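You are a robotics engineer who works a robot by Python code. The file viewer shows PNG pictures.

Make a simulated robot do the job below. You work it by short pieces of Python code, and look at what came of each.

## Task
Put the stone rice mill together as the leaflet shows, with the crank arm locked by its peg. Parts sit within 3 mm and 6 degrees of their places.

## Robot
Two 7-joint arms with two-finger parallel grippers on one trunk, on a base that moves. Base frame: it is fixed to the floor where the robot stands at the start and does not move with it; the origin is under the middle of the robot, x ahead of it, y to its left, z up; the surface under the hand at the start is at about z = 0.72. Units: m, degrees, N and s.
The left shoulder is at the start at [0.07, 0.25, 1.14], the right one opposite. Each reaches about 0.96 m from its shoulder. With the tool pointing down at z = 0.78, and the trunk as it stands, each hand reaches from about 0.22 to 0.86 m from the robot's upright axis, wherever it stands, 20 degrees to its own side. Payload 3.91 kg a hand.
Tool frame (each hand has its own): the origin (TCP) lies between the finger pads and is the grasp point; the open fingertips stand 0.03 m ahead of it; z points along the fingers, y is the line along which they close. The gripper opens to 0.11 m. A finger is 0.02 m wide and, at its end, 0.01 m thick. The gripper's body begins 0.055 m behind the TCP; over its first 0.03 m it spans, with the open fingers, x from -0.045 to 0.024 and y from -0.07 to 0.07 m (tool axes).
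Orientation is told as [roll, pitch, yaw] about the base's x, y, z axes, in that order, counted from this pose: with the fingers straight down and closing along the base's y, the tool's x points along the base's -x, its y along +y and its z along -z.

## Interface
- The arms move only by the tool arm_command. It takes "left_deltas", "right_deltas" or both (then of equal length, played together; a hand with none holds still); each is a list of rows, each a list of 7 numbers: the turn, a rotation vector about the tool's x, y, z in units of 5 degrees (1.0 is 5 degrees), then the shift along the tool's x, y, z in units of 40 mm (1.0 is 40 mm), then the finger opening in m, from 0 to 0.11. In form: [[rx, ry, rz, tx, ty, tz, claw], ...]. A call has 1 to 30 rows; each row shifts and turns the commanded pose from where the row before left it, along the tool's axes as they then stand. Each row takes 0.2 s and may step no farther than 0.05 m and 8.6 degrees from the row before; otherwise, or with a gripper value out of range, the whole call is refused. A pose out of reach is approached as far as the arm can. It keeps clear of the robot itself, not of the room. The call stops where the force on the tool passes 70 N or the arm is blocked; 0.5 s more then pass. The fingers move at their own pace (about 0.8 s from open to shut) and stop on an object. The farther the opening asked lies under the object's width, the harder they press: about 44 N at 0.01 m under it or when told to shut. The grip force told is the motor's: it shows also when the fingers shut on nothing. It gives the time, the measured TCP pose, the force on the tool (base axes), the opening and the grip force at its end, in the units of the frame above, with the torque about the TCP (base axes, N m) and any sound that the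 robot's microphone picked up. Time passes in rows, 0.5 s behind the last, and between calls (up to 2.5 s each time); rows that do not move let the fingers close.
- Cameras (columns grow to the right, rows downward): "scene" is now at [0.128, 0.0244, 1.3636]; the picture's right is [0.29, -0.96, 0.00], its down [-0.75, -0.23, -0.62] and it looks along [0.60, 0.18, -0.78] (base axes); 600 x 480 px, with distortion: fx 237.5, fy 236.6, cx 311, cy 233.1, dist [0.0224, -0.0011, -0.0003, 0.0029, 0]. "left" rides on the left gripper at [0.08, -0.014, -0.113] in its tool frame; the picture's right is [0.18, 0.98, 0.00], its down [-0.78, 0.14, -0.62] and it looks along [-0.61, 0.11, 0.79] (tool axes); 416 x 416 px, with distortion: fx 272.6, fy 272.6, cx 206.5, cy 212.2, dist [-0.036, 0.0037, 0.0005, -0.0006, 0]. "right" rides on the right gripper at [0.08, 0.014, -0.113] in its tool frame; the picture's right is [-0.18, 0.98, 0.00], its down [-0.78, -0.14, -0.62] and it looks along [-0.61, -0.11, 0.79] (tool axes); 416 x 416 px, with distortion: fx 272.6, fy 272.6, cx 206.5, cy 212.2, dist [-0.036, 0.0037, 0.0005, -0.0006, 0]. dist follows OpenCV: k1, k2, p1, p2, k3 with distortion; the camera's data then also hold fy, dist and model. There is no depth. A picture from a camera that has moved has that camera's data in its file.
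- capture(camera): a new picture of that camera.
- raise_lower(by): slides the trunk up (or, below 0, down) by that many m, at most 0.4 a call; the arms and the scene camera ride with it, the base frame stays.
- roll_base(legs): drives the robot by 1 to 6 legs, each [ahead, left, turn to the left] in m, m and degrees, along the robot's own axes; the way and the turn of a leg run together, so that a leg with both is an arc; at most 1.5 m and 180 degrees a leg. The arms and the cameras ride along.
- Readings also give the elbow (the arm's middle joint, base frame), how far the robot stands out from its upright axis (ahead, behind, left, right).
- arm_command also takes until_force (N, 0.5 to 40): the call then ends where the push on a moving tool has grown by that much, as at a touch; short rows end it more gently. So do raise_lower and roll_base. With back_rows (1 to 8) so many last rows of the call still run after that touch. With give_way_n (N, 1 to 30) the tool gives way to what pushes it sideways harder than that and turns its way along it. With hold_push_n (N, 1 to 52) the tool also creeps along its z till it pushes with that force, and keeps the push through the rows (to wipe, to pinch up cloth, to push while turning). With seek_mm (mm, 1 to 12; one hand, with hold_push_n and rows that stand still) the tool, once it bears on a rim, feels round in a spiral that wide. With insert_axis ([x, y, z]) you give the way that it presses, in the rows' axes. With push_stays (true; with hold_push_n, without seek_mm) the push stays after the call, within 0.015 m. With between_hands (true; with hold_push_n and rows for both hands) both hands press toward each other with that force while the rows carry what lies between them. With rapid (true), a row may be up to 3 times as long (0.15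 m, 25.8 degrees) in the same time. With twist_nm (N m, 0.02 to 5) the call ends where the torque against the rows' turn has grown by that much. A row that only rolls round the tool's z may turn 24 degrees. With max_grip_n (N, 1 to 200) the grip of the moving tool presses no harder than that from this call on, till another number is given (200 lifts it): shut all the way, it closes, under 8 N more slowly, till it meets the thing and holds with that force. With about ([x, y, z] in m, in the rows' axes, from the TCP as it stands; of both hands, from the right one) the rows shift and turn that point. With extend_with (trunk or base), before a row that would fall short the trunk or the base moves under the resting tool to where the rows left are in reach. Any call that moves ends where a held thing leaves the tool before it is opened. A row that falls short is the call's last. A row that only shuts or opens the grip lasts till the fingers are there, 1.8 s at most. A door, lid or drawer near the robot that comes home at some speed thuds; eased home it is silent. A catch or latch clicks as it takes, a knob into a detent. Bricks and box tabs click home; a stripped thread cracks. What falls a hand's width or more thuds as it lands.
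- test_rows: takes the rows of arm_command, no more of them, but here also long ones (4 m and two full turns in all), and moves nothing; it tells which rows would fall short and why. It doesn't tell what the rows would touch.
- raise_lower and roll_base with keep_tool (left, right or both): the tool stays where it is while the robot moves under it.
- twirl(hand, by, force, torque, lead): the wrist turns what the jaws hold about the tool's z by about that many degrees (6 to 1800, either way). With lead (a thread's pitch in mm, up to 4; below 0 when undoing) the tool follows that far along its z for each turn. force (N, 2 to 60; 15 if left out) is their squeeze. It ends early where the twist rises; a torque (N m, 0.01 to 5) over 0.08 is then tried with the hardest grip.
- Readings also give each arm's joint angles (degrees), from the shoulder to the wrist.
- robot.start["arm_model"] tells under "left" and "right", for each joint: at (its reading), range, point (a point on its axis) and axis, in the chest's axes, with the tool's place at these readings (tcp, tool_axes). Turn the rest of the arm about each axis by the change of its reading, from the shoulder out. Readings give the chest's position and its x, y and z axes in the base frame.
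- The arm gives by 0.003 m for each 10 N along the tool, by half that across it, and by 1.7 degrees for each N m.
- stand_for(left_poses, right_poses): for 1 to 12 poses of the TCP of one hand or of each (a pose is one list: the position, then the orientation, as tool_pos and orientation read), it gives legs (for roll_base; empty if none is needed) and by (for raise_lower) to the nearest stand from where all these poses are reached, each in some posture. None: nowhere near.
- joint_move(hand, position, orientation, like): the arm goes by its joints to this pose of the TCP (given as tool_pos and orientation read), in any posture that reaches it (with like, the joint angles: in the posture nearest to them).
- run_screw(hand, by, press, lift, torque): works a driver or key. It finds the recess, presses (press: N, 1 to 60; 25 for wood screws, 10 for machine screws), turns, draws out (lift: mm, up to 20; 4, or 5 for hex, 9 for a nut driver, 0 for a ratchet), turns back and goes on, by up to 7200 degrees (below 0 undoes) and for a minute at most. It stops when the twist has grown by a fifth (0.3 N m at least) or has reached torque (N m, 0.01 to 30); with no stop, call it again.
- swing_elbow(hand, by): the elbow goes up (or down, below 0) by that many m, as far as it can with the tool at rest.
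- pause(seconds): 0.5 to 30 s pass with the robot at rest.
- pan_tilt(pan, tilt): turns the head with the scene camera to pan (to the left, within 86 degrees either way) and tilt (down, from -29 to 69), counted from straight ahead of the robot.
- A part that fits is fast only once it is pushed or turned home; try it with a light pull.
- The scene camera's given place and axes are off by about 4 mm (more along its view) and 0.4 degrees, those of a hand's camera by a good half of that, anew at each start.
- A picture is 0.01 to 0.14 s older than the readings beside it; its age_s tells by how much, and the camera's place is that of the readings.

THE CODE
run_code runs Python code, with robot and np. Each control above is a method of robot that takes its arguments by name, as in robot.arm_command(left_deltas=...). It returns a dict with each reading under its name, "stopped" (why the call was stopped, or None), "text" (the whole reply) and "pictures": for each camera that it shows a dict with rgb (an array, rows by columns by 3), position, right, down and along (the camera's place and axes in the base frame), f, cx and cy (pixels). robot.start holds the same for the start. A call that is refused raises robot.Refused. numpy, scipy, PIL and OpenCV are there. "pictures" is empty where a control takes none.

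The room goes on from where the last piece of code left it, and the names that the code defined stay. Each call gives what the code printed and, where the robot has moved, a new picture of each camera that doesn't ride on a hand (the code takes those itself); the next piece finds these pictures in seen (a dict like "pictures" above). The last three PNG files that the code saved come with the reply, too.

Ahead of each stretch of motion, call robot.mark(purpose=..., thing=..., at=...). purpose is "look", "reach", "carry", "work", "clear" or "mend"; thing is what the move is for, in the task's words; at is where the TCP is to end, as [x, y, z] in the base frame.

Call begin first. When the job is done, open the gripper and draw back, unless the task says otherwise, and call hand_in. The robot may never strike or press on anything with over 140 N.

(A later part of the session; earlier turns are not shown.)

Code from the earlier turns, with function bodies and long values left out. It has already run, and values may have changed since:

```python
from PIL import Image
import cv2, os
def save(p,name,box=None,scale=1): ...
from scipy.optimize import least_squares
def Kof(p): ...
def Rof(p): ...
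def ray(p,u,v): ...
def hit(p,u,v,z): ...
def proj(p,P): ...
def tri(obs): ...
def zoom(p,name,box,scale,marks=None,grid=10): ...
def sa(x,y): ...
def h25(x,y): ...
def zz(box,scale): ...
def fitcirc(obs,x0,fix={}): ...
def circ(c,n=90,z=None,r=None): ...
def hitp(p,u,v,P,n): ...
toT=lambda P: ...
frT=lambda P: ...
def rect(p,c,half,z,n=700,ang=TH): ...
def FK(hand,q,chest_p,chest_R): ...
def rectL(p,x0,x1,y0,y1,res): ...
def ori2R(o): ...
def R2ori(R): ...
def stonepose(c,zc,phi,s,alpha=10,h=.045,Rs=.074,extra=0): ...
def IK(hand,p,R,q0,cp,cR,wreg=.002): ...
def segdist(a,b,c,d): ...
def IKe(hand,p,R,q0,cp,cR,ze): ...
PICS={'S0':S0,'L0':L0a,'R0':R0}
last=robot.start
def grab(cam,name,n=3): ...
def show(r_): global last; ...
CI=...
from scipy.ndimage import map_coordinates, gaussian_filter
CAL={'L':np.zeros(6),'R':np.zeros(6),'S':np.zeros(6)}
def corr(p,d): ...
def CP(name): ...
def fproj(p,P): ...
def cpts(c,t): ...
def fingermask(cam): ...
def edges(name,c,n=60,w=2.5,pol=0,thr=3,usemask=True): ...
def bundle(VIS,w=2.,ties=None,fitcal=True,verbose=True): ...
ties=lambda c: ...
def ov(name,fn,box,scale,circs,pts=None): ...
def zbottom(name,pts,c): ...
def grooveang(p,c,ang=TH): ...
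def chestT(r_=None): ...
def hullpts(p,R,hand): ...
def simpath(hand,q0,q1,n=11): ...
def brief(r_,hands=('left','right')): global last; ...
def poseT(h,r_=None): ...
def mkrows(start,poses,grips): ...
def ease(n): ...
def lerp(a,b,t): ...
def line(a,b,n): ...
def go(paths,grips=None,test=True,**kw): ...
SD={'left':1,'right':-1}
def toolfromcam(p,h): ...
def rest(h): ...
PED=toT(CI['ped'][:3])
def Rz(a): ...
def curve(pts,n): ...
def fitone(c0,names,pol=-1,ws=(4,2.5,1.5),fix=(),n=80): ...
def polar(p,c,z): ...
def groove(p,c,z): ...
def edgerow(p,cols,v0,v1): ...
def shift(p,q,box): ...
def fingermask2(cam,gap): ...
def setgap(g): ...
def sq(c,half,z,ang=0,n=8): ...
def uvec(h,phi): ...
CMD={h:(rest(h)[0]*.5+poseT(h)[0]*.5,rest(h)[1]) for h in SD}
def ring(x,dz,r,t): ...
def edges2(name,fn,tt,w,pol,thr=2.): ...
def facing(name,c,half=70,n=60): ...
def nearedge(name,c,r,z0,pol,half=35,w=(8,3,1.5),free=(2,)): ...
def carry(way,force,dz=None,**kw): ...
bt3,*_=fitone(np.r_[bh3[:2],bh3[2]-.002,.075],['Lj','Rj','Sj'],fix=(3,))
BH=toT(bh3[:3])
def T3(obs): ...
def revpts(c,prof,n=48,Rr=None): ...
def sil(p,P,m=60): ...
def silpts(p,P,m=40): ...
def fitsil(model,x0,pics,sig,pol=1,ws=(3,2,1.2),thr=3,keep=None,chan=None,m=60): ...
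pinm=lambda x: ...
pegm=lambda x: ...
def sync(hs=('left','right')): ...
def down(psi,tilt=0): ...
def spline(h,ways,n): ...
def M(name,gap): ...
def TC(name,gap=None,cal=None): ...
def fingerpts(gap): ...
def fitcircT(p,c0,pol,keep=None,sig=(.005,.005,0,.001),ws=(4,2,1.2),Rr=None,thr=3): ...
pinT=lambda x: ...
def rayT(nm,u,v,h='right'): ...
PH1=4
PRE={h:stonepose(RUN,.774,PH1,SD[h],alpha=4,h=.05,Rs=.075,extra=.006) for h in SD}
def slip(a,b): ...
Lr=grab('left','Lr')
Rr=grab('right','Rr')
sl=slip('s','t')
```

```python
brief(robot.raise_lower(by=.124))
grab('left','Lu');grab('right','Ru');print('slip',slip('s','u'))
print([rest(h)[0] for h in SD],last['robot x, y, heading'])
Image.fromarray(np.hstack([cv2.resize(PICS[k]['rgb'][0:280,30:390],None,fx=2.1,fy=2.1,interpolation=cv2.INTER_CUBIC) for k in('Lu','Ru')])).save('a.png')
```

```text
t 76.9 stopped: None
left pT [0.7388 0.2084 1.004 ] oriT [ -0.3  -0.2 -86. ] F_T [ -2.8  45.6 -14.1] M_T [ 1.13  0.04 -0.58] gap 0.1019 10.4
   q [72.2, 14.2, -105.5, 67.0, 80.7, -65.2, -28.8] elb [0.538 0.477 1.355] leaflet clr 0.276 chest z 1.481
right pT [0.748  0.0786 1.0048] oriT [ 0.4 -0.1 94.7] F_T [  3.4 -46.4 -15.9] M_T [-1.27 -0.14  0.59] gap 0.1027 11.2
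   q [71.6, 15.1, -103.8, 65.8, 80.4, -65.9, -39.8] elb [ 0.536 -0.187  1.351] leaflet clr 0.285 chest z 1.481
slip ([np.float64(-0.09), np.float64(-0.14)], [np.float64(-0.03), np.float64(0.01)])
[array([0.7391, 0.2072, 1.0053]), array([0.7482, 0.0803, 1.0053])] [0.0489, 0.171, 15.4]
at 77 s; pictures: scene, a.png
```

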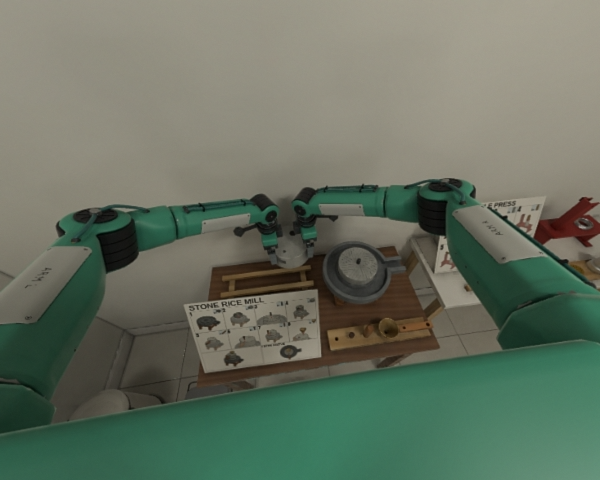

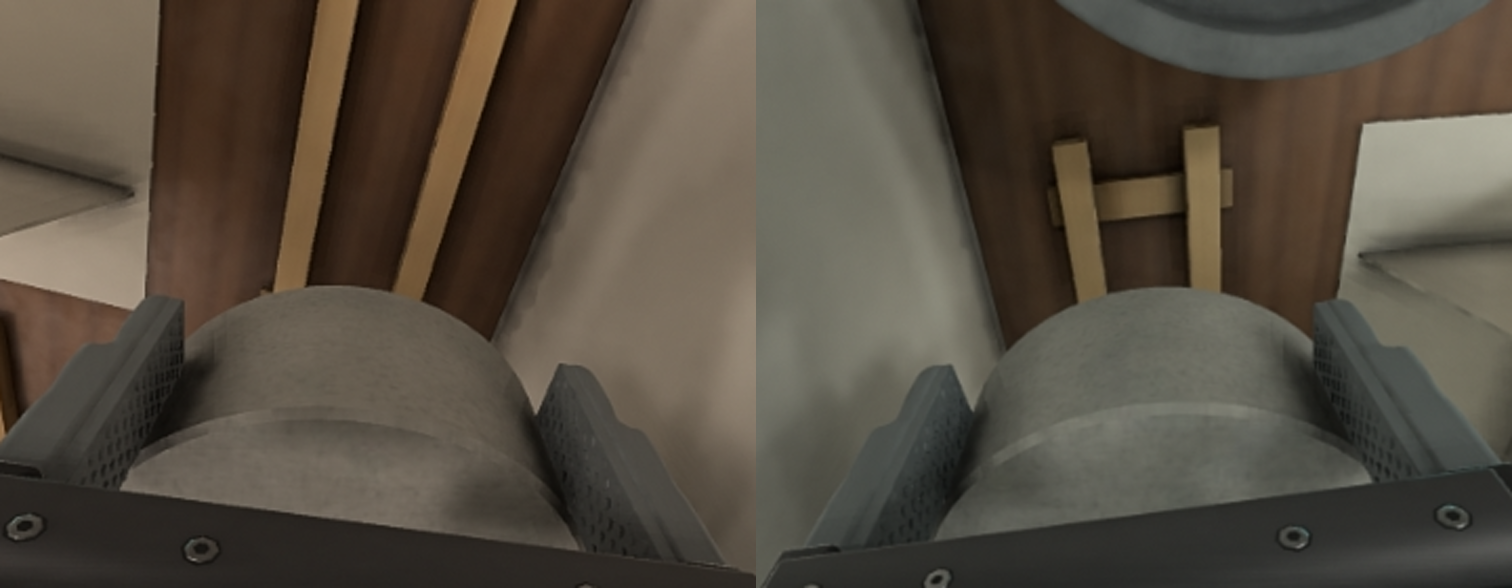

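```python
robot.mark(purpose='carry',thing='runner stone',at=list(frT([.683,-.176,1.005])))
brief(robot.roll_base(legs=[[-.065,-.255,0]]))
grab('left','Lv');grab('right','Rv');grab('scene','Sv');print('slip',slip('s','v'))
print([rest(h)[0] for h in SD],last['robot x, y, heading'])
ov('Lv','a.png',(20,0,400,280),3.4,[bt3,CI['ped']]);ov('Rv','b.png',(20,0,400,280),3.4,[bt3,CI['ped']])
uv=proj(CP('Sv'),frT([.68,-.11,.98]))[0].astype(int);ov('Sv','c.png',(uv[0]-60,uv[1]-55,uv[0]+60,uv[1]+55),9,[bt3,CI['ped']])
```

```text
t 79.4 stopped: None
left pT [ 0.6721 -0.0562  1.0052] oriT [ -0.2  -0.2 -86.5] F_T [ -2.7  44.5 -14. ] M_T [ 1.14  0.11 -0.59] gap 0.1019 10.6
   q [72.2, 14.2, -105.4, 67.1, 80.7, -65.2, -28.8] elb [0.475 0.215 1.357] leaflet clr 0.268 chest z 1.482
right pT [ 0.6786 -0.1839  1.0064] oriT [ 0.2 -0.2 94.2] F_T [  2.8 -44.8 -14.6] M_T [-1.23 -0.12  0.58] gap 0.1027 11.1
   q [71.6, 15.2, -103.8, 66.0, 80.3, -66.0, -39.6] elb [ 0.468 -0.451  1.352] leaflet clr 0.358 chest z 1.482
slip ([np.float64(-0.06), np.float64(17.09)], [np.float64(-0.01), np.float64(0.21)])
[array([ 0.674 , -0.0561,  1.0062]), array([ 0.6804, -0.1847,  1.0067])] [0.0497, -0.0997, 14.7]
at 79 s; pictures: scene, a.png, b.png, c.png
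```

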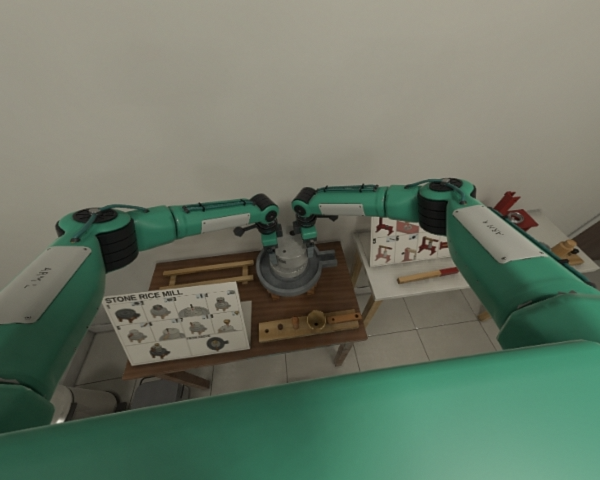

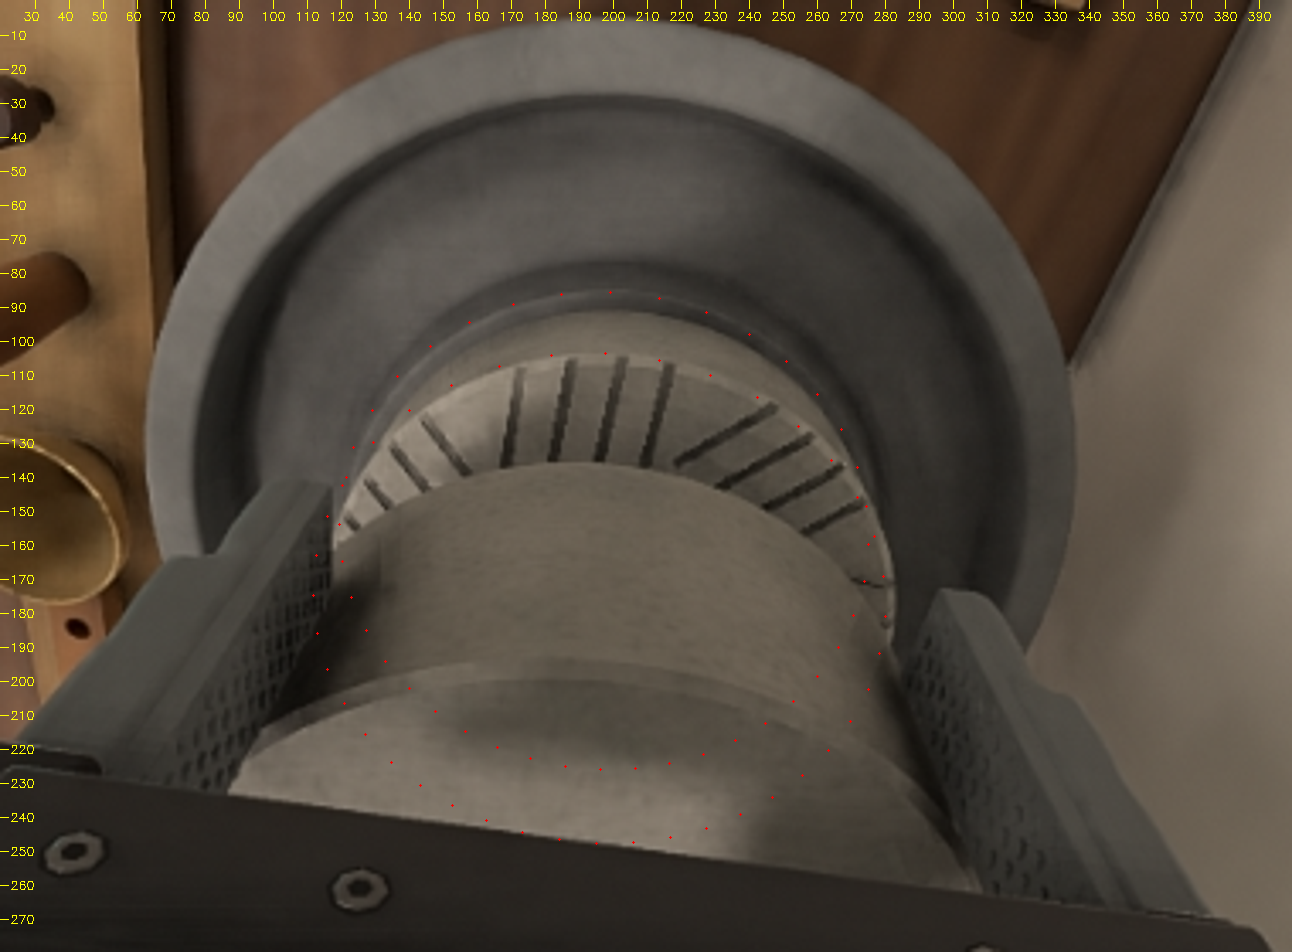

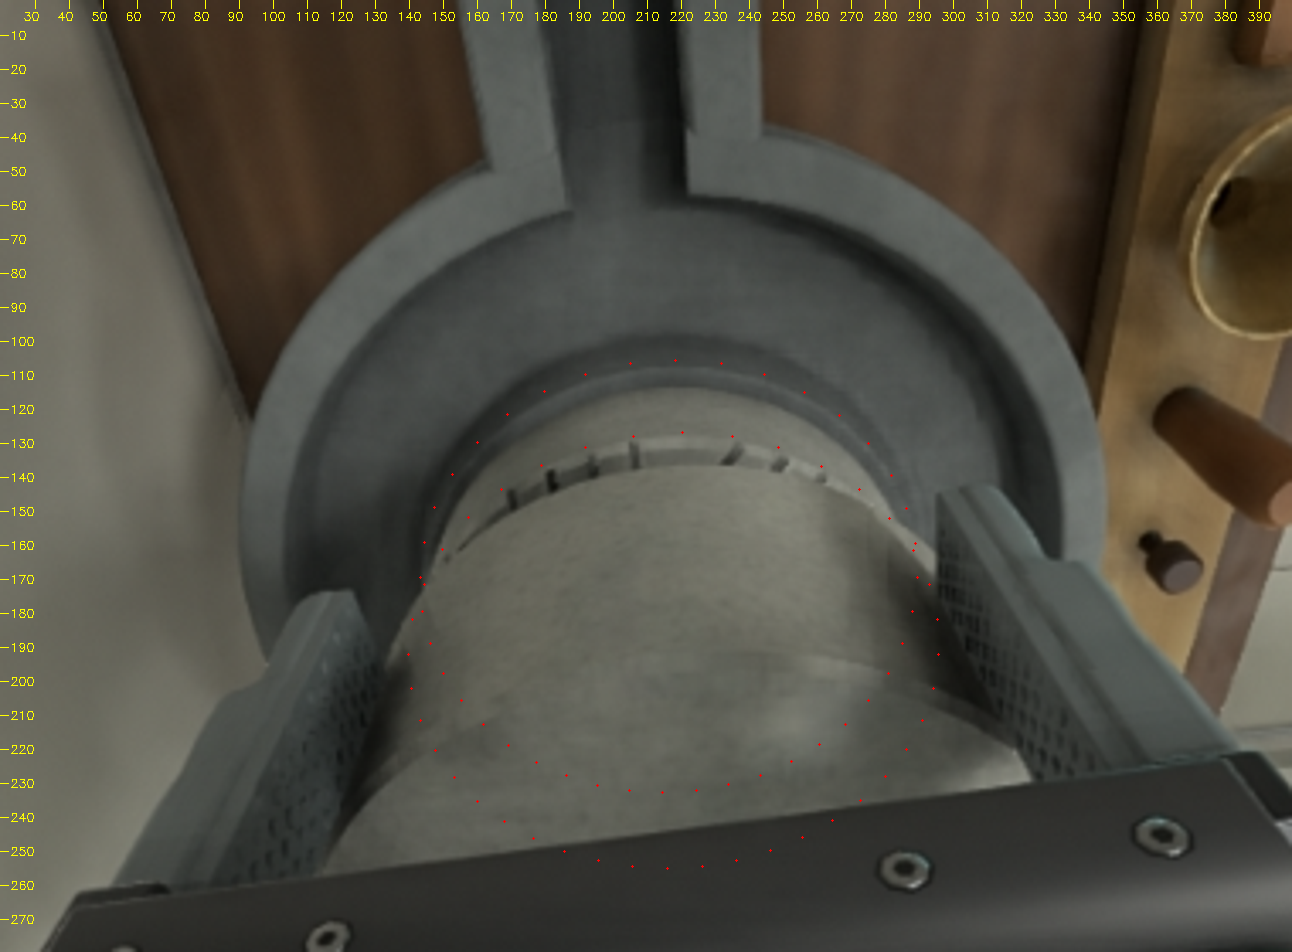

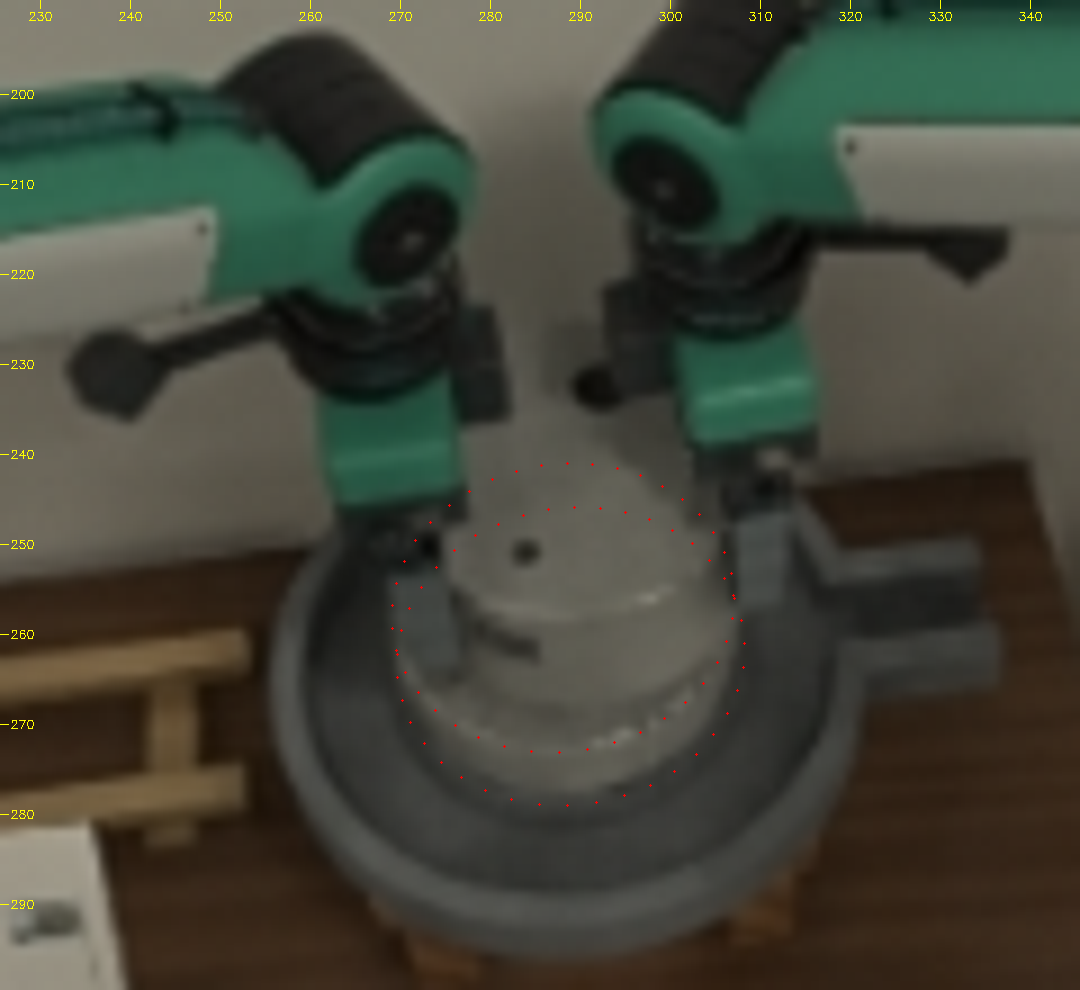

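```python
def edges3(p,fn,tt,w,pol,mask,thr=1.5):
    g=gaussian_filter(p['rgb'].astype(float).mean(2),.6);uv=fproj(p,fn(tt,1));tg=fproj(p,fn(tt+.01,1))-uv
    nr=np.c_[tg[:,1],-tg[:,0]];nr/=np.linalg.norm(nr,axis=1)[:,None];nr*=np.sign(((fproj(p,fn(tt,1.01))-uv)*nr).sum(1))[:,None]
    s=np.arange(-w,w+.01,.1);out=[];H,W=g.shape
    for i in range(len(tt)):
        u,v=uv[i]
        if not(3<u<W-4 and 3<v<H-4) or (mask is not None and not mask[int(v),int(u)]):continue
        pr=lambda o:map_coordinates(g,[v+(s+o)*nr[i,1],u+(s+o)*nr[i,0]],order=1,mode='nearest')
        d=pr(.6)-pr(-.6);d=np.abs(d) if pol==0 else d*pol;k=d.argmax()
        if 0<k<len(s)-1 and d[k]>thr: out.append((tt[i],*(uv[i]+s[k]*nr[i]),*nr[i]))
    return np.array(out).reshape(-1,5)
# runner edges as seen in the hand (clean backgrounds), kept for reuse while it does not slip
def handedges(nm):
    p=CP(nm);h='left' if nm[0]=='L' else 'right'
    return p
def fitstack(names,x0,runpics,show=True):
    "x: runner bottom-edge centre, tilt. runpics: pictures (same grip) to take the runner's edges from"
    x=np.array(x0,float);bedx=np.r_[BH[:2],.9085,0,0];pn=np.zeros((2,6));mk={nm:fingermask2(nm[0],.103) for nm in names}
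    aux=np.array([0.135,.870,.066])
    sn=np.r_[[np.radians(.12)]*3,[.0012]*3]
    def rings(x,aux): return {'rb':(x,0,.075,-1,75),'rt':(x,aux[2],.075,-1,60),'bt':(bedx,0,.075,0,60),'bb':(bedx,-.036,.075,0,50),'rim':(np.r_[PED[:2],aux[1],0,0],0,aux[0],-1,115)}
    for w in(3,2,1.2):
        E=[]
        for i,nm in enumerate(names):
            p=corr(PICS[nm],CAL[nm[0]]+pn[i])
            for k,(xx,dz,r_,pol,half) in rings(x,aux).items():
                q=dict(p,rgb=PICS[runpics[i]]['rgb']) if k in('rb','rt') else p
                tt=facing(nm,xx,half,70)
                if k=='rim' and nm[0]=='R':tt=tt[np.abs(np.sin(tt+np.pi/2))>.33]
                e=edges3(q,lambda t,s_:ring(xx,dz,r_*s_,t),tt,w if k!='rim' else w+1,pol,mk[nm])
                if len(e)>4:E.append((i,k,e))
        def res(y,parts=False):
            xx=y[:5];au=y[5:8];pp=y[8:].reshape(2,6);P=[corr(PICS[nm],CAL[nm[0]]+pp[i]) for i,nm in enumerate(names)];Rg=rings(xx,au);o={}
            for i,k,e in E:o[i,k]=((fproj(P[i],ring(Rg[k][0],Rg[k][1],Rg[k][2],e[:,0]))-e[:,1:3])*e[:,3:5]).sum(1)
            if parts:return o
            r_=np.concatenate(list(o.values()))/.3
            return np.r_[np.sign(r_)*np.sqrt(np.log1p(r_**2))*.5,(pp/sn).ravel(),xx[3:]/.02,(au-[.135,.870,.066])/[.002,.002,.0005]]
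        s=least_squares(res,np.r_[x,aux,pn.ravel()],x_scale=.001);x=s.x[:5];aux=s.x[5:8];pn=s.x[8:].reshape(2,6)
    sd=np.sqrt(np.diag(np.linalg.inv(s.jac.T@s.jac)))
    print('runner bottom',x[:3],'offset to pin mm',((x[:2]-BH[:2])*1000).round(1),'gap over bed mm',round((x[2]-.002-BH[2])*1000,1),'tilt',np.degrees(x[3:]).round(2),'sd',(sd[:3]*1000).round(2),'aux',aux)
    print({k:(len(v),round(float(np.median(np.abs(v))),2)) for k,v in res(s.x,True).items()})
    if show:
        for i,nm in enumerate(names):
            p=corr(PICS[nm],CAL[nm[0]]+pn[i]);zoom(p,'ab'[i]+'.png',(50,0,370,260),4,np.vstack([fproj(p,ring(xx,dz,r_,facing(nm,xx,half,24))) for xx,dz,r_,pol,half in rings(x,aux).values()]))
    return x
xs=fitstack(['Lv','Rv'],[.676,-.1203,.949,0,0],['Ls','Rs'])
```

```text
runner bottom [ 0.6761 -0.1208  0.948 ] offset to pin mm [-2.4 -9.6] gap over bed mm 35.6 tilt [-0.1   0.18] sd [0.17 0.11 0.34] aux [0.1351 0.8698 0.0663]
{(0, 'rb'): (47, 0.11), (0, 'rt'): (41, 0.19), (0, 'bt'): (64, 0.22), (0, 'bb'): (70, 0.21), (0, 'rim'): (45, 0.24), (1, 'rb'): (44, 0.2), (1, 'rt'): (43, 0.11), (1, 'bt'): (42, 0.45), (1, 'bb'): (64, 0.19), (1, 'rim'): (33, 0.57)}
at 79 s; pictures: a.png, b.png
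```

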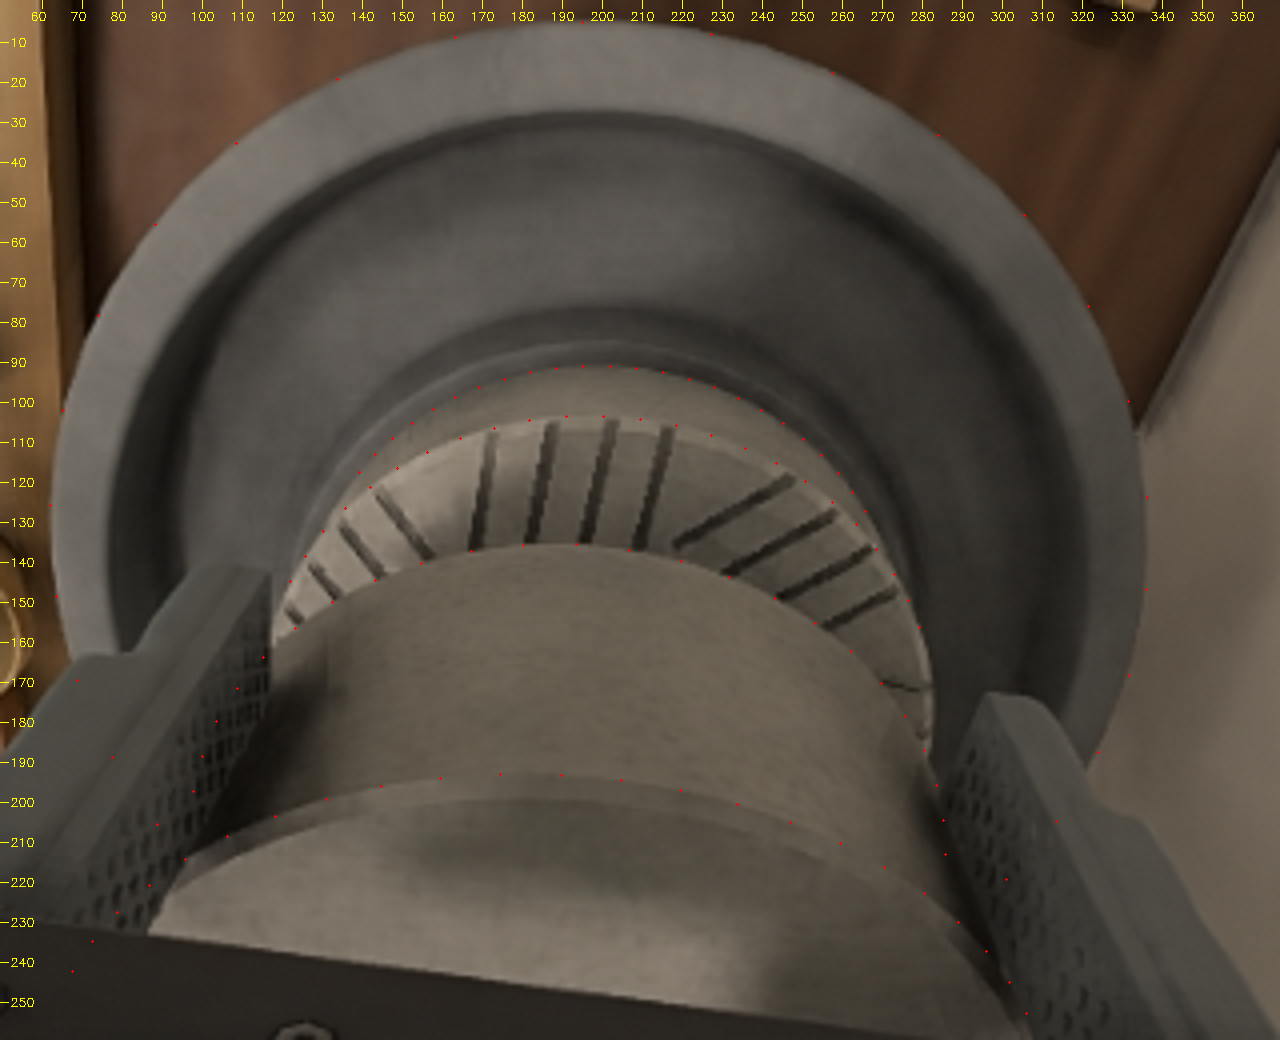

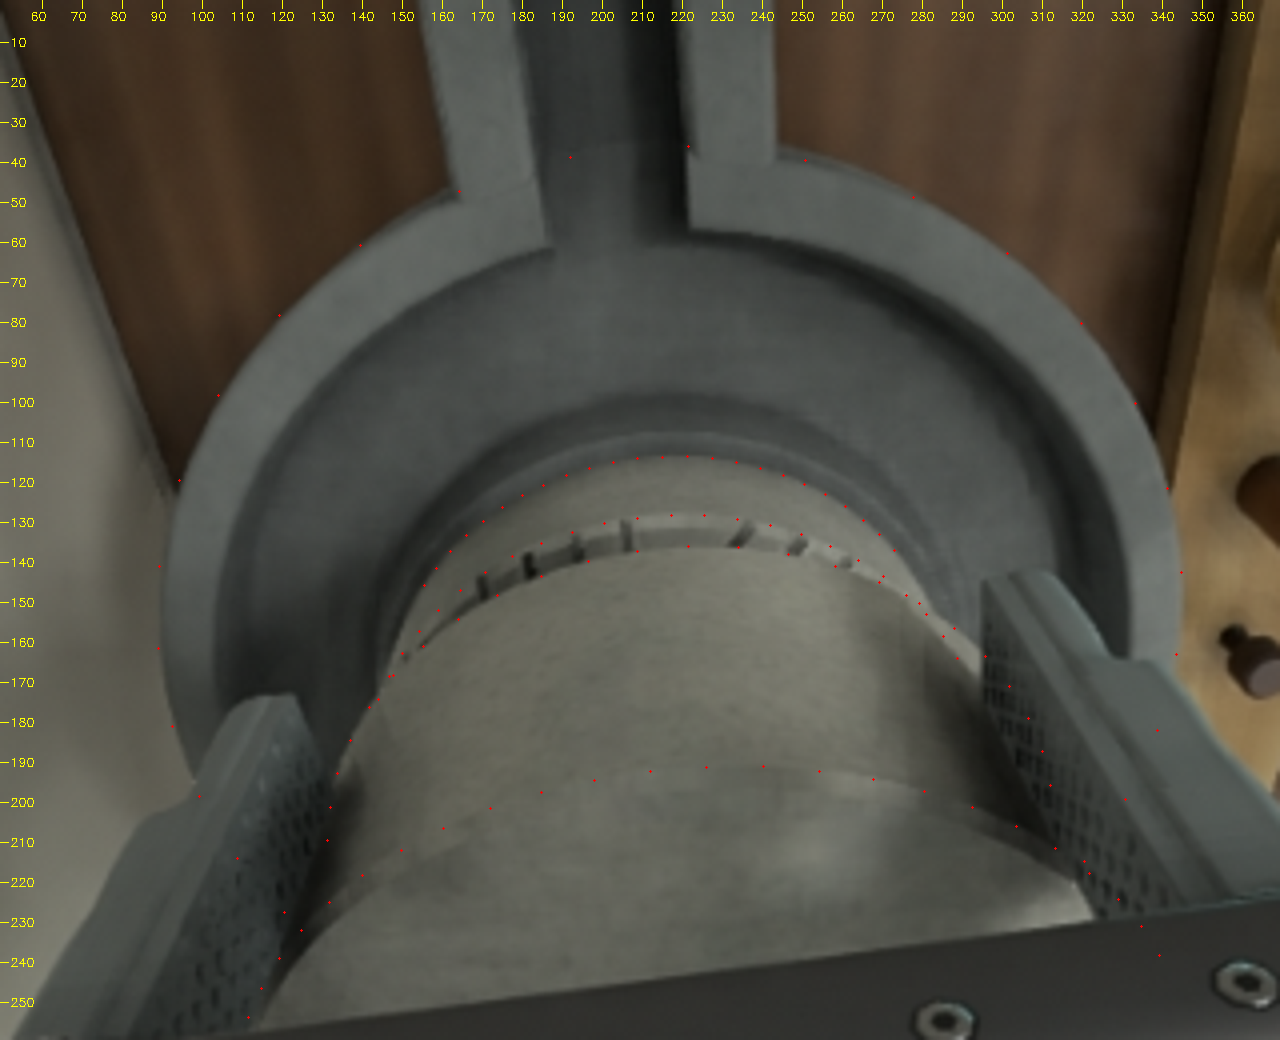

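```python
cS=np.array([xs[0],xs[1],0.]);PHc=PH1-.55
for h in SD:
    CMD[h]=(np.r_[(cS+uvec(h,PHc)*.043)[:2],1.016],Rz(-.55)@PRE[h][1])
ST={'c':cS.copy(),'phi':PHc}
dv=np.array([.0024,.0096,-.009])
robot.mark(purpose='carry',thing='runner stone',at=list(frT([.683,-.175,.997])))
r_=carry([(cS+dv*t,PHc) for t in ease(8)],48)
grab('left','Lw');grab('right','Rw');print('slip',slip('s','w'))
xs=fitstack(['Lw','Rw'],xs+np.r_[dv,0,0],['Ls','Rs'])
```

```text
t 81.2 stopped: None
["left joints allow a turn about the tool's z of: [140.0, -140.0]", "right joints allow a turn about the tool's z of: [140.0, -130.0]"]
left pT [ 0.673  -0.0446  0.9951] oriT [ -0.3  -0.2 -86.3] F_T [ -2.7  47.9 -13.3] M_T [ 1.07  0.08 -0.56] gap 0.102 10.5
   q [71.4, 14.7, -105.4, 66.1, 80.5, -64.5, -29.9] elb [0.471 0.219 1.35 ] leaflet clr 0.256 chest z 1.481
right pT [ 0.6827 -0.1745  0.9954] oriT [ 0.3 -0.1 94.3] F_T [  3.8 -48.  -15.8] M_T [-1.27 -0.09  0.62] gap 0.1027 11.3
   q [70.7, 13.4, -103.6, 63.4, 80.1, -65.7, -40.4] elb [ 0.468 -0.437  1.344] leaflet clr 0.345 chest z 1.481
    left meas-cmd mm [ -2.9  23.7 -11.9] rot [3.77 0.54 0.24]
    right meas-cmd mm [  1.6 -20.4 -11.6] rot [-3.91  0.04  0.86]
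rest L [ 0.6752 -0.046   0.9976] [ -0.2  -0.1 -86.2] R [ 0.6841 -0.1741  0.9968] [ 0.3 -0.2 94.4] mid [ 0.6797 -0.1101  0.9972] sep 0.1284 axis 3.97
slip ([np.float64(-0.17), np.float64(11.43)], [np.float64(-0.04), np.float64(0.22)])
runner bottom [ 0.679  -0.11    0.9386] offset to pin mm [0.5 1.2] gap over bed mm 26.2 tilt [-0.28  0.2 ] sd [0.18 0.1  0.32] aux [0.1348 0.8698 0.0663]
{(0, 'rb'): (47, 0.11), (0, 'rt'): (40, 0.16), (0, 'bt'): (47, 0.37), (0, 'bb'): (69, 0.25), (0, 'rim'): (38, 0.22), (1, 'rb'): (44, 0.18), (1, 'rt'): (43, 0.17), (1, 'bt'): (49, 0.45), (1, 'bb'): (61, 0.25), (1, 'rim'): (39, 0.42)}
at 81 s; pictures: scene, a.png, b.png
```

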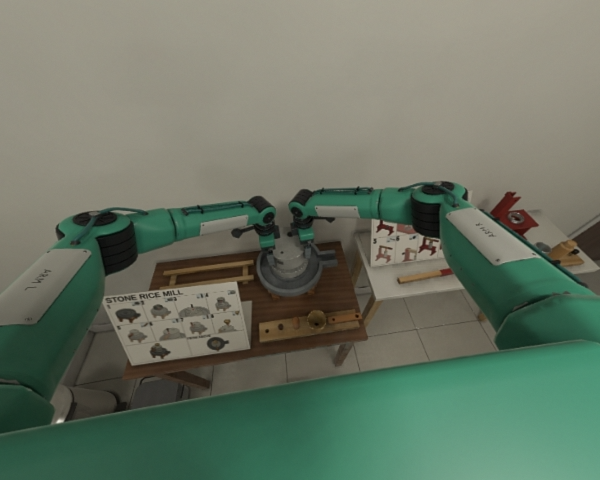

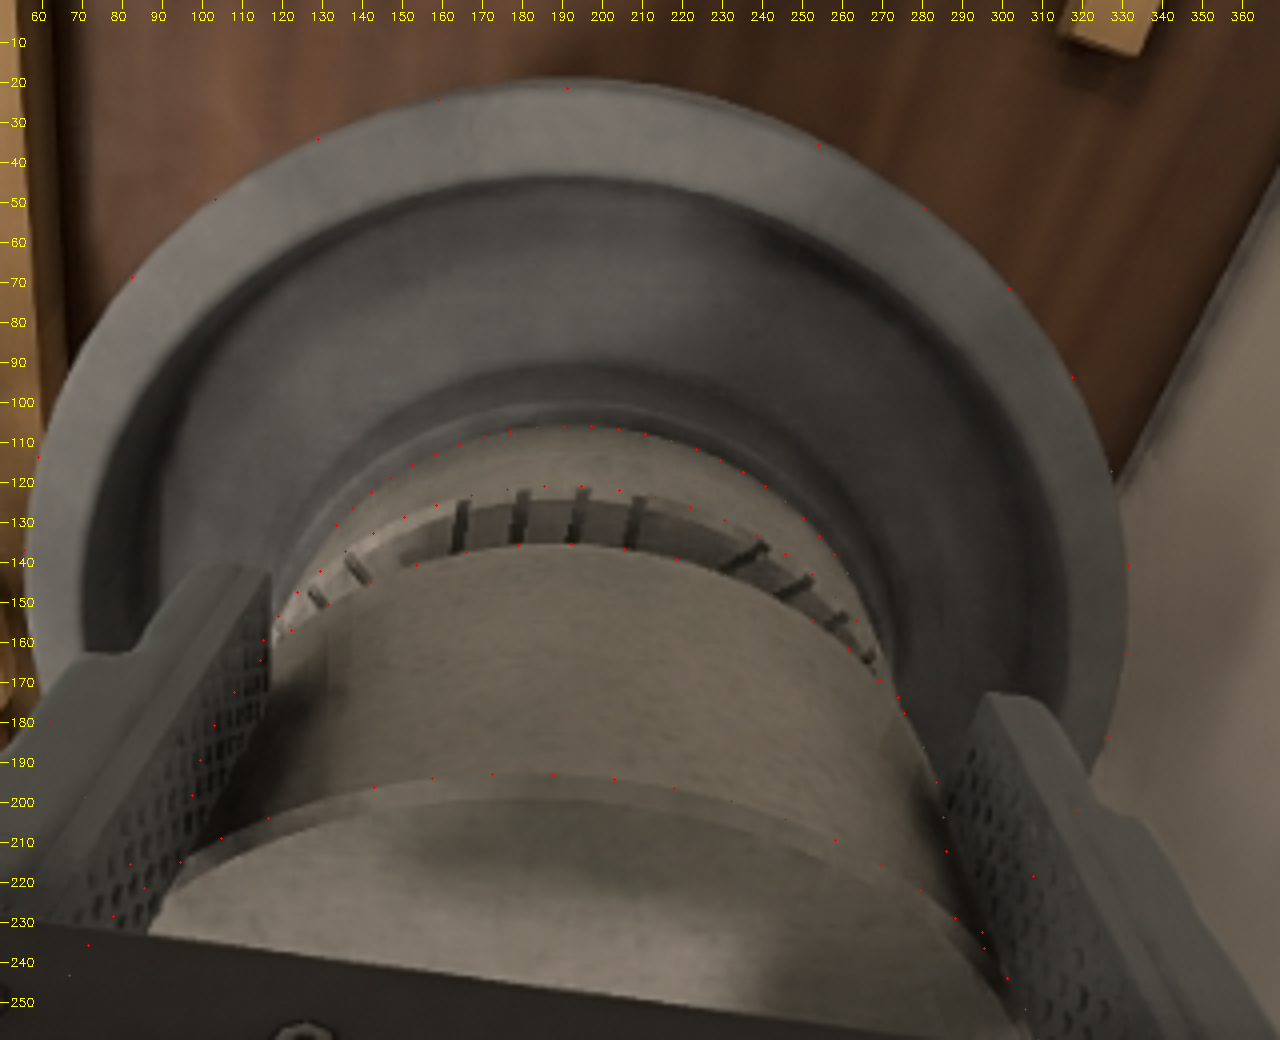

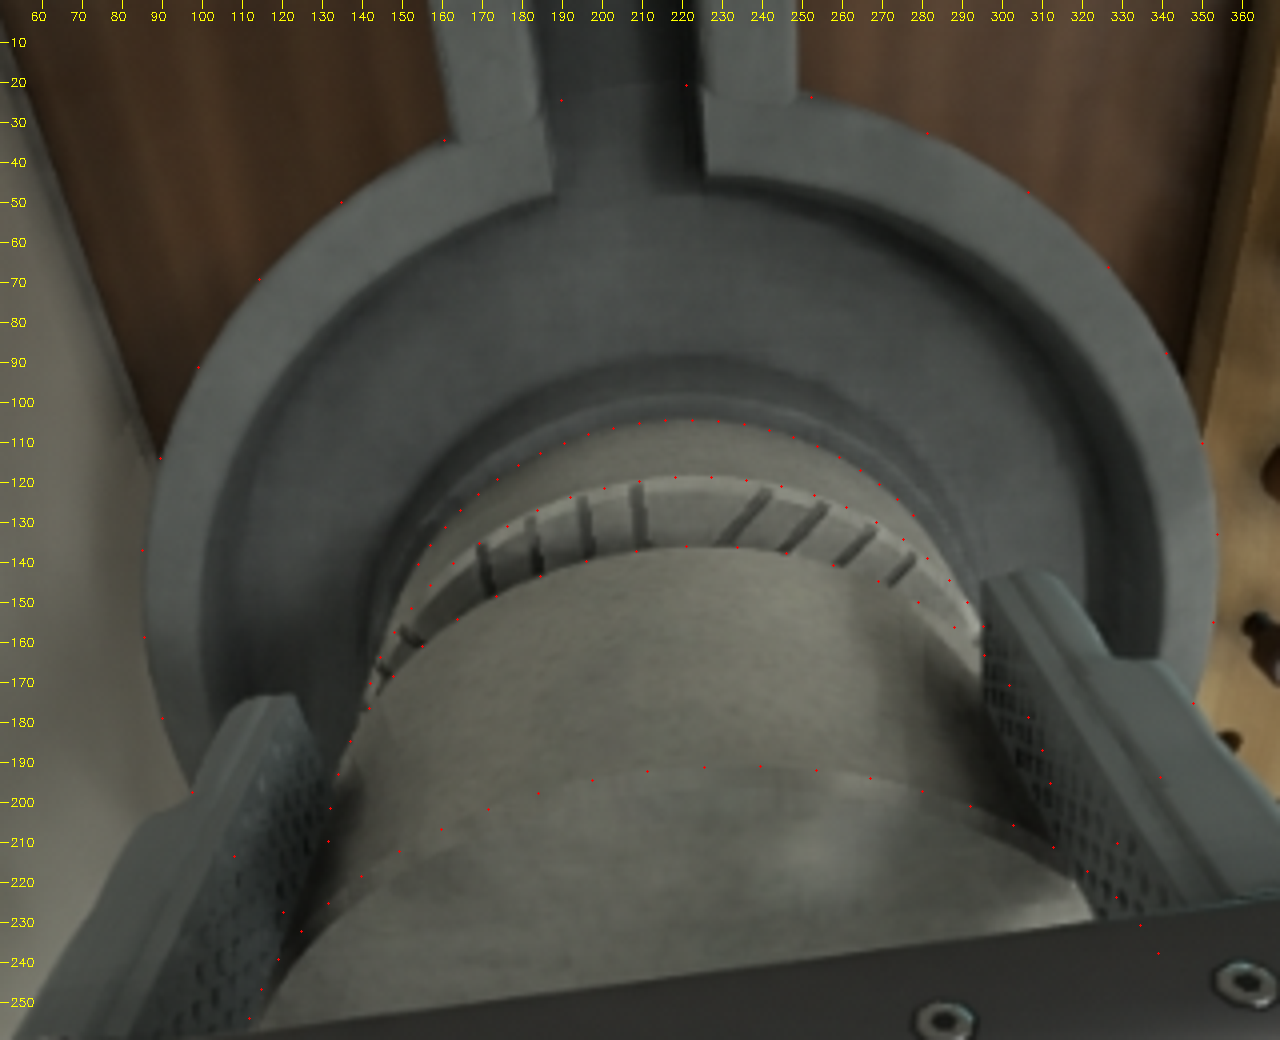

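```python
c0=ST['c'].copy();dv=np.array([-.0005,-.0012,0])
way=[(c0+dv+[0,0,-z],PHc) for z in(.001,.003,.005,.0075,.010,.012)]
r_=carry(way,48)
grab('left','Lx');grab('right','Rx');print('slip',slip('s','x'))
xs=fitstack(['Lx','Rx'],xs+np.r_[dv+[0,0,-.012],0,0],['Ls','Rs'],show=False)
```

```text
t 82.8 stopped: None
["left joints allow a turn about the tool's z of: [140.0, -140.0]", "right joints allow a turn about the tool's z of: [130.0, -130.0]"]
left pT [ 0.675  -0.046   0.9832] oriT [ -0.3  -0.2 -86.5] F_T [ -2.3  47.9 -15.9] M_T [ 1.1   0.16 -0.6 ] gap 0.102 10.7
   q [70.2, 13.9, -105.4, 64.4, 80.0, -63.8, -30.7] elb [0.47  0.214 1.342] leaflet clr 0.246 chest z 1.481
right pT [ 0.6832 -0.1748  0.9831] oriT [ 0.3 -0.2 94.2] F_T [  2.6 -48.5 -14.5] M_T [-1.2  -0.17  0.69] gap 0.1027 11.5
   q [69.5, 12.9, -103.6, 61.9, 79.7, -64.8, -41.0] elb [ 0.466 -0.434  1.336] leaflet clr 0.338 chest z 1.481
    left meas-cmd mm [ -0.5  23.5 -11.8] rot [3.77 0.53 0.04]
    right meas-cmd mm [  2.6 -19.5 -11.9] rot [-3.81  0.05  0.76]
rest L [ 0.674  -0.0476  0.9851] [ -0.3  -0.1 -86.4] R [ 0.6824 -0.176   0.9844] [ 0.4 -0.1 94.3] mid [ 0.6782 -0.1118  0.9848] sep 0.1286 axis 3.71
slip ([np.float64(-0.18), np.float64(11.52)], [np.float64(-0.04), np.float64(-6.51)])
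runner bottom [ 0.6789 -0.111   0.9261] offset to pin mm [0.4 0.1] gap over bed mm 13.7 tilt [-0.24  0.16] sd [0.17 0.1  0.29] aux [0.1348 0.8695 0.0663]
{(0, 'rb'): (47, 0.18), (0, 'rt'): (40, 0.2), (0, 'bt'): (56, 0.37), (0, 'bb'): (63, 0.21), (0, 'rim'): (39, 0.11), (1, 'rb'): (42, 0.18), (1, 'rt'): (43, 0.12), (1, 'bt'): (43, 0.55), (1, 'bb'): (61, 0.19), (1, 'rim'): (37, 0.37)}
at 83 s; pictures: scene
```

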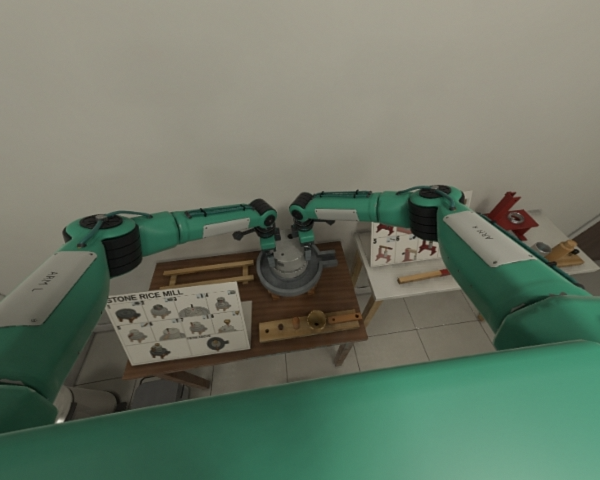

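```python
c0=ST['c'].copy()
robot.mark(purpose='carry',thing='runner stone',at=list(frT([.709,-.168,.972])))
way=[(c0+[0,0,-.0105*min(1,t*1.6)],PHc+25*t) for t in ease(12)]
r_=carry(way,46)
grab('left','Ly');grab('right','Ry');Sy=grab('scene','Sy');print('slip',slip('s','y'))
xs=fitstack(['Ly','Ry'],xs+np.r_[0,0,-.0105,0,0],['Ls','Rs'],show=False)
Image.fromarray(rect(CP('Sy'),frT(BH),.12,xs[2]+.068,700)).save('a.png')
Image.fromarray(np.hstack([cv2.resize(PICS[k]['rgb'][60:280,60:360],None,fx=2.5,fy=2.5,interpolation=cv2.INTER_CUBIC) for k in('Ly','Ry')])).save('b.png')
```

```text
t 85.5 stopped: None
["left joints allow a turn about the tool's z of: [150.0, -140.0]", "right joints allow a turn about the tool's z of: [130.0, -90.0]"]
left pT [ 0.6475 -0.0557  0.9726] oriT [  0.1  -0.5 -61.8] F_T [-25.   40.4 -11. ] M_T [ 0.88  0.41 -0.74] gap 0.102 10.9
   q [68.1, 15.0, -104.3, 69.1, 75.3, -63.9, -1.2] elb [0.462 0.222 1.33 ] leaflet clr 0.231 chest z 1.482
right pT [ 0.7097 -0.1691  0.9762] oriT [ -0.1  -0.1 118.8] F_T [ 24.1 -37.  -19.4] M_T [-1.22 -0.77  0.34] gap 0.1032 14.1
   q [68.2, 8.8, -102.1, 52.4, 81.1, -64.7, -71.1] elb [ 0.465 -0.404  1.329] leaflet clr 0.339 chest z 1.482
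    left meas-cmd mm [-10.   18.9 -11.9] rot [ 3.13  1.57 -0.25]
    right meas-cmd mm [ 11.2 -18.9  -8.3] rot [-3.38 -1.96  0.35]
rest L [ 0.6481 -0.0558  0.9732] [  0.2  -0.5 -61.7] R [ 0.7083 -0.1687  0.9758] [  0.1  -0.2 118.8] mid [ 0.6782 -0.1123  0.9745] sep 0.1279 axis 28.07
slip ([np.float64(-0.35), np.float64(-1.69)], [np.float64(0.04), np.float64(-0.93)])
runner bottom [ 0.6786 -0.1124  0.9172] offset to pin mm [ 0.1 -1.2] gap over bed mm 4.8 tilt [-0.36 -0.29] sd [0.15 0.11 0.23] aux [0.1352 0.869  0.0657]
{(0, 'rb'): (47, 0.18), (0, 'rt'): (40, 0.18), (0, 'bt'): (53, 0.31), (0, 'bb'): (67, 0.17), (0, 'rim'): (44, 0.23), (1, 'rb'): (42, 0.11), (1, 'rt'): (43, 0.19), (1, 'bt'): (53, 0.22), (1, 'bb'): (70, 0.16), (1, 'rim'): (27, 0.96)}
at 86 s; pictures: scene, a.png, b.png
```

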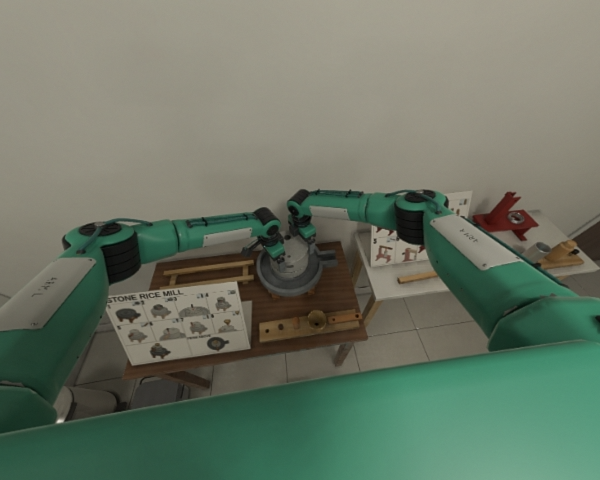

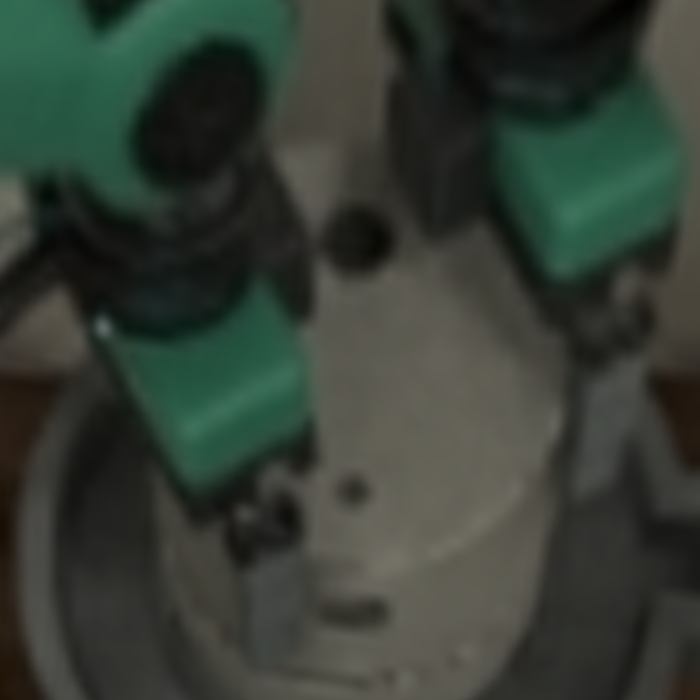

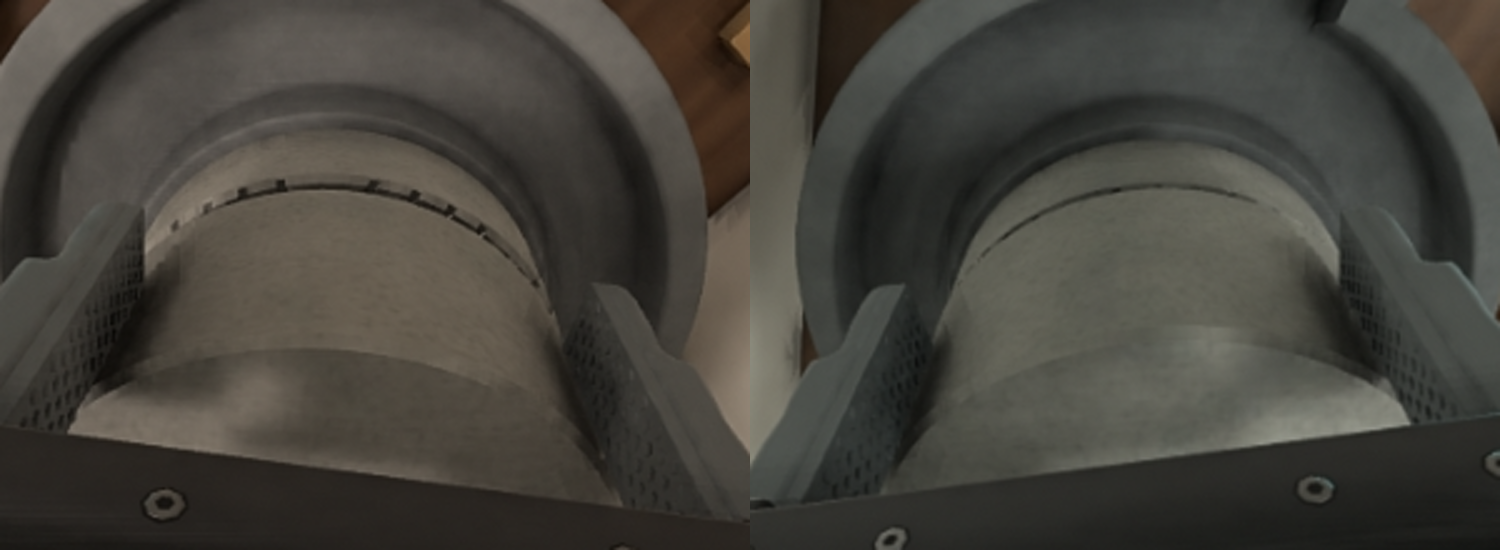

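```python
c0=ST['c'].copy();ph=ST['phi']
robot.mark(purpose='carry',thing='runner stone',at=list(frT([.709,-.168,.969])))
way=[(c0+np.array([0,.0008,0])*min(1,2*t)+[0,0,-.0125*t],ph+1.0*min(1,2*t)) for t in ease(6)]
r_=carry(way,40)
grab('left','Lz');grab('right','Rz')
xs=fitstack(['Lz','Rz'],xs+np.r_[0,.0008,-.004,0,0],['Ls','Rs'],show=False)
Image.fromarray(np.hstack([cv2.resize(PICS[k]['rgb'][60:280,60:360],None,fx=2.5,fy=2.5,interpolation=cv2.INTER_CUBIC) for k in('Lz','Rz')])).save('b.png')
```

```text
t 86.9 stopped: None
["left joints allow a turn about the tool's z of: [160.0, -140.0]", "right joints allow a turn about the tool's z of: [140.0, -90.0]"]
left pT [ 0.6471 -0.0561  0.9682] oriT [  0.2  -0.6 -60.9] F_T [-19.4  36.2   5.8] M_T [ 0.8   0.8  -0.61] gap 0.102 11.0
   q [67.4, 14.7, -104.0, 68.0, 75.2, -63.6, -1.1] elb [0.458 0.22  1.327] leaflet clr 0.227 chest z 1.482
right pT [ 0.7099 -0.1694  0.9706] oriT [  0.   -0.7 119.7] F_T [ 20.5 -37.4  -3.6] M_T [-0.81 -1.01  0.18] gap 0.1032 13.9
   q [67.4, 7.8, -101.5, 49.8, 81.7, -64.5, -73.9] elb [ 0.462 -0.398  1.324] leaflet clr 0.338 chest z 1.482
    left meas-cmd mm [-9.7 18.  -3.8] rot [ 3.06  1.49 -0.34]
    right meas-cmd mm [ 10.8 -20.3  -1.4] rot [-2.87 -1.63  0.25]
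rest L [ 0.647  -0.0568  0.9703] [  0.1  -0.5 -60.9] R [ 0.7093 -0.1696  0.9699] [  0.1  -0.7 119.6] mid [ 0.6781 -0.1132  0.9701] sep 0.1289 axis 28.91
runner bottom [ 0.6782 -0.1123  0.9133] offset to pin mm [-0.3 -1.1] gap over bed mm 1.0 tilt [-0.12 -0.07] sd [0.15 0.11 0.25] aux [0.1354 0.8689 0.0651]
{(0, 'rb'): (47, 0.2), (0, 'rt'): (40, 0.15), (0, 'bt'): (52, 0.3), (0, 'bb'): (69, 0.2), (0, 'rim'): (45, 0.19), (1, 'rb'): (42, 0.15), (1, 'rt'): (43, 0.15), (1, 'bt'): (43, 0.73), (1, 'bb'): (70, 0.13), (1, 'rim'): (28, 1.09)}
at 87 s; pictures: scene, b.png
```

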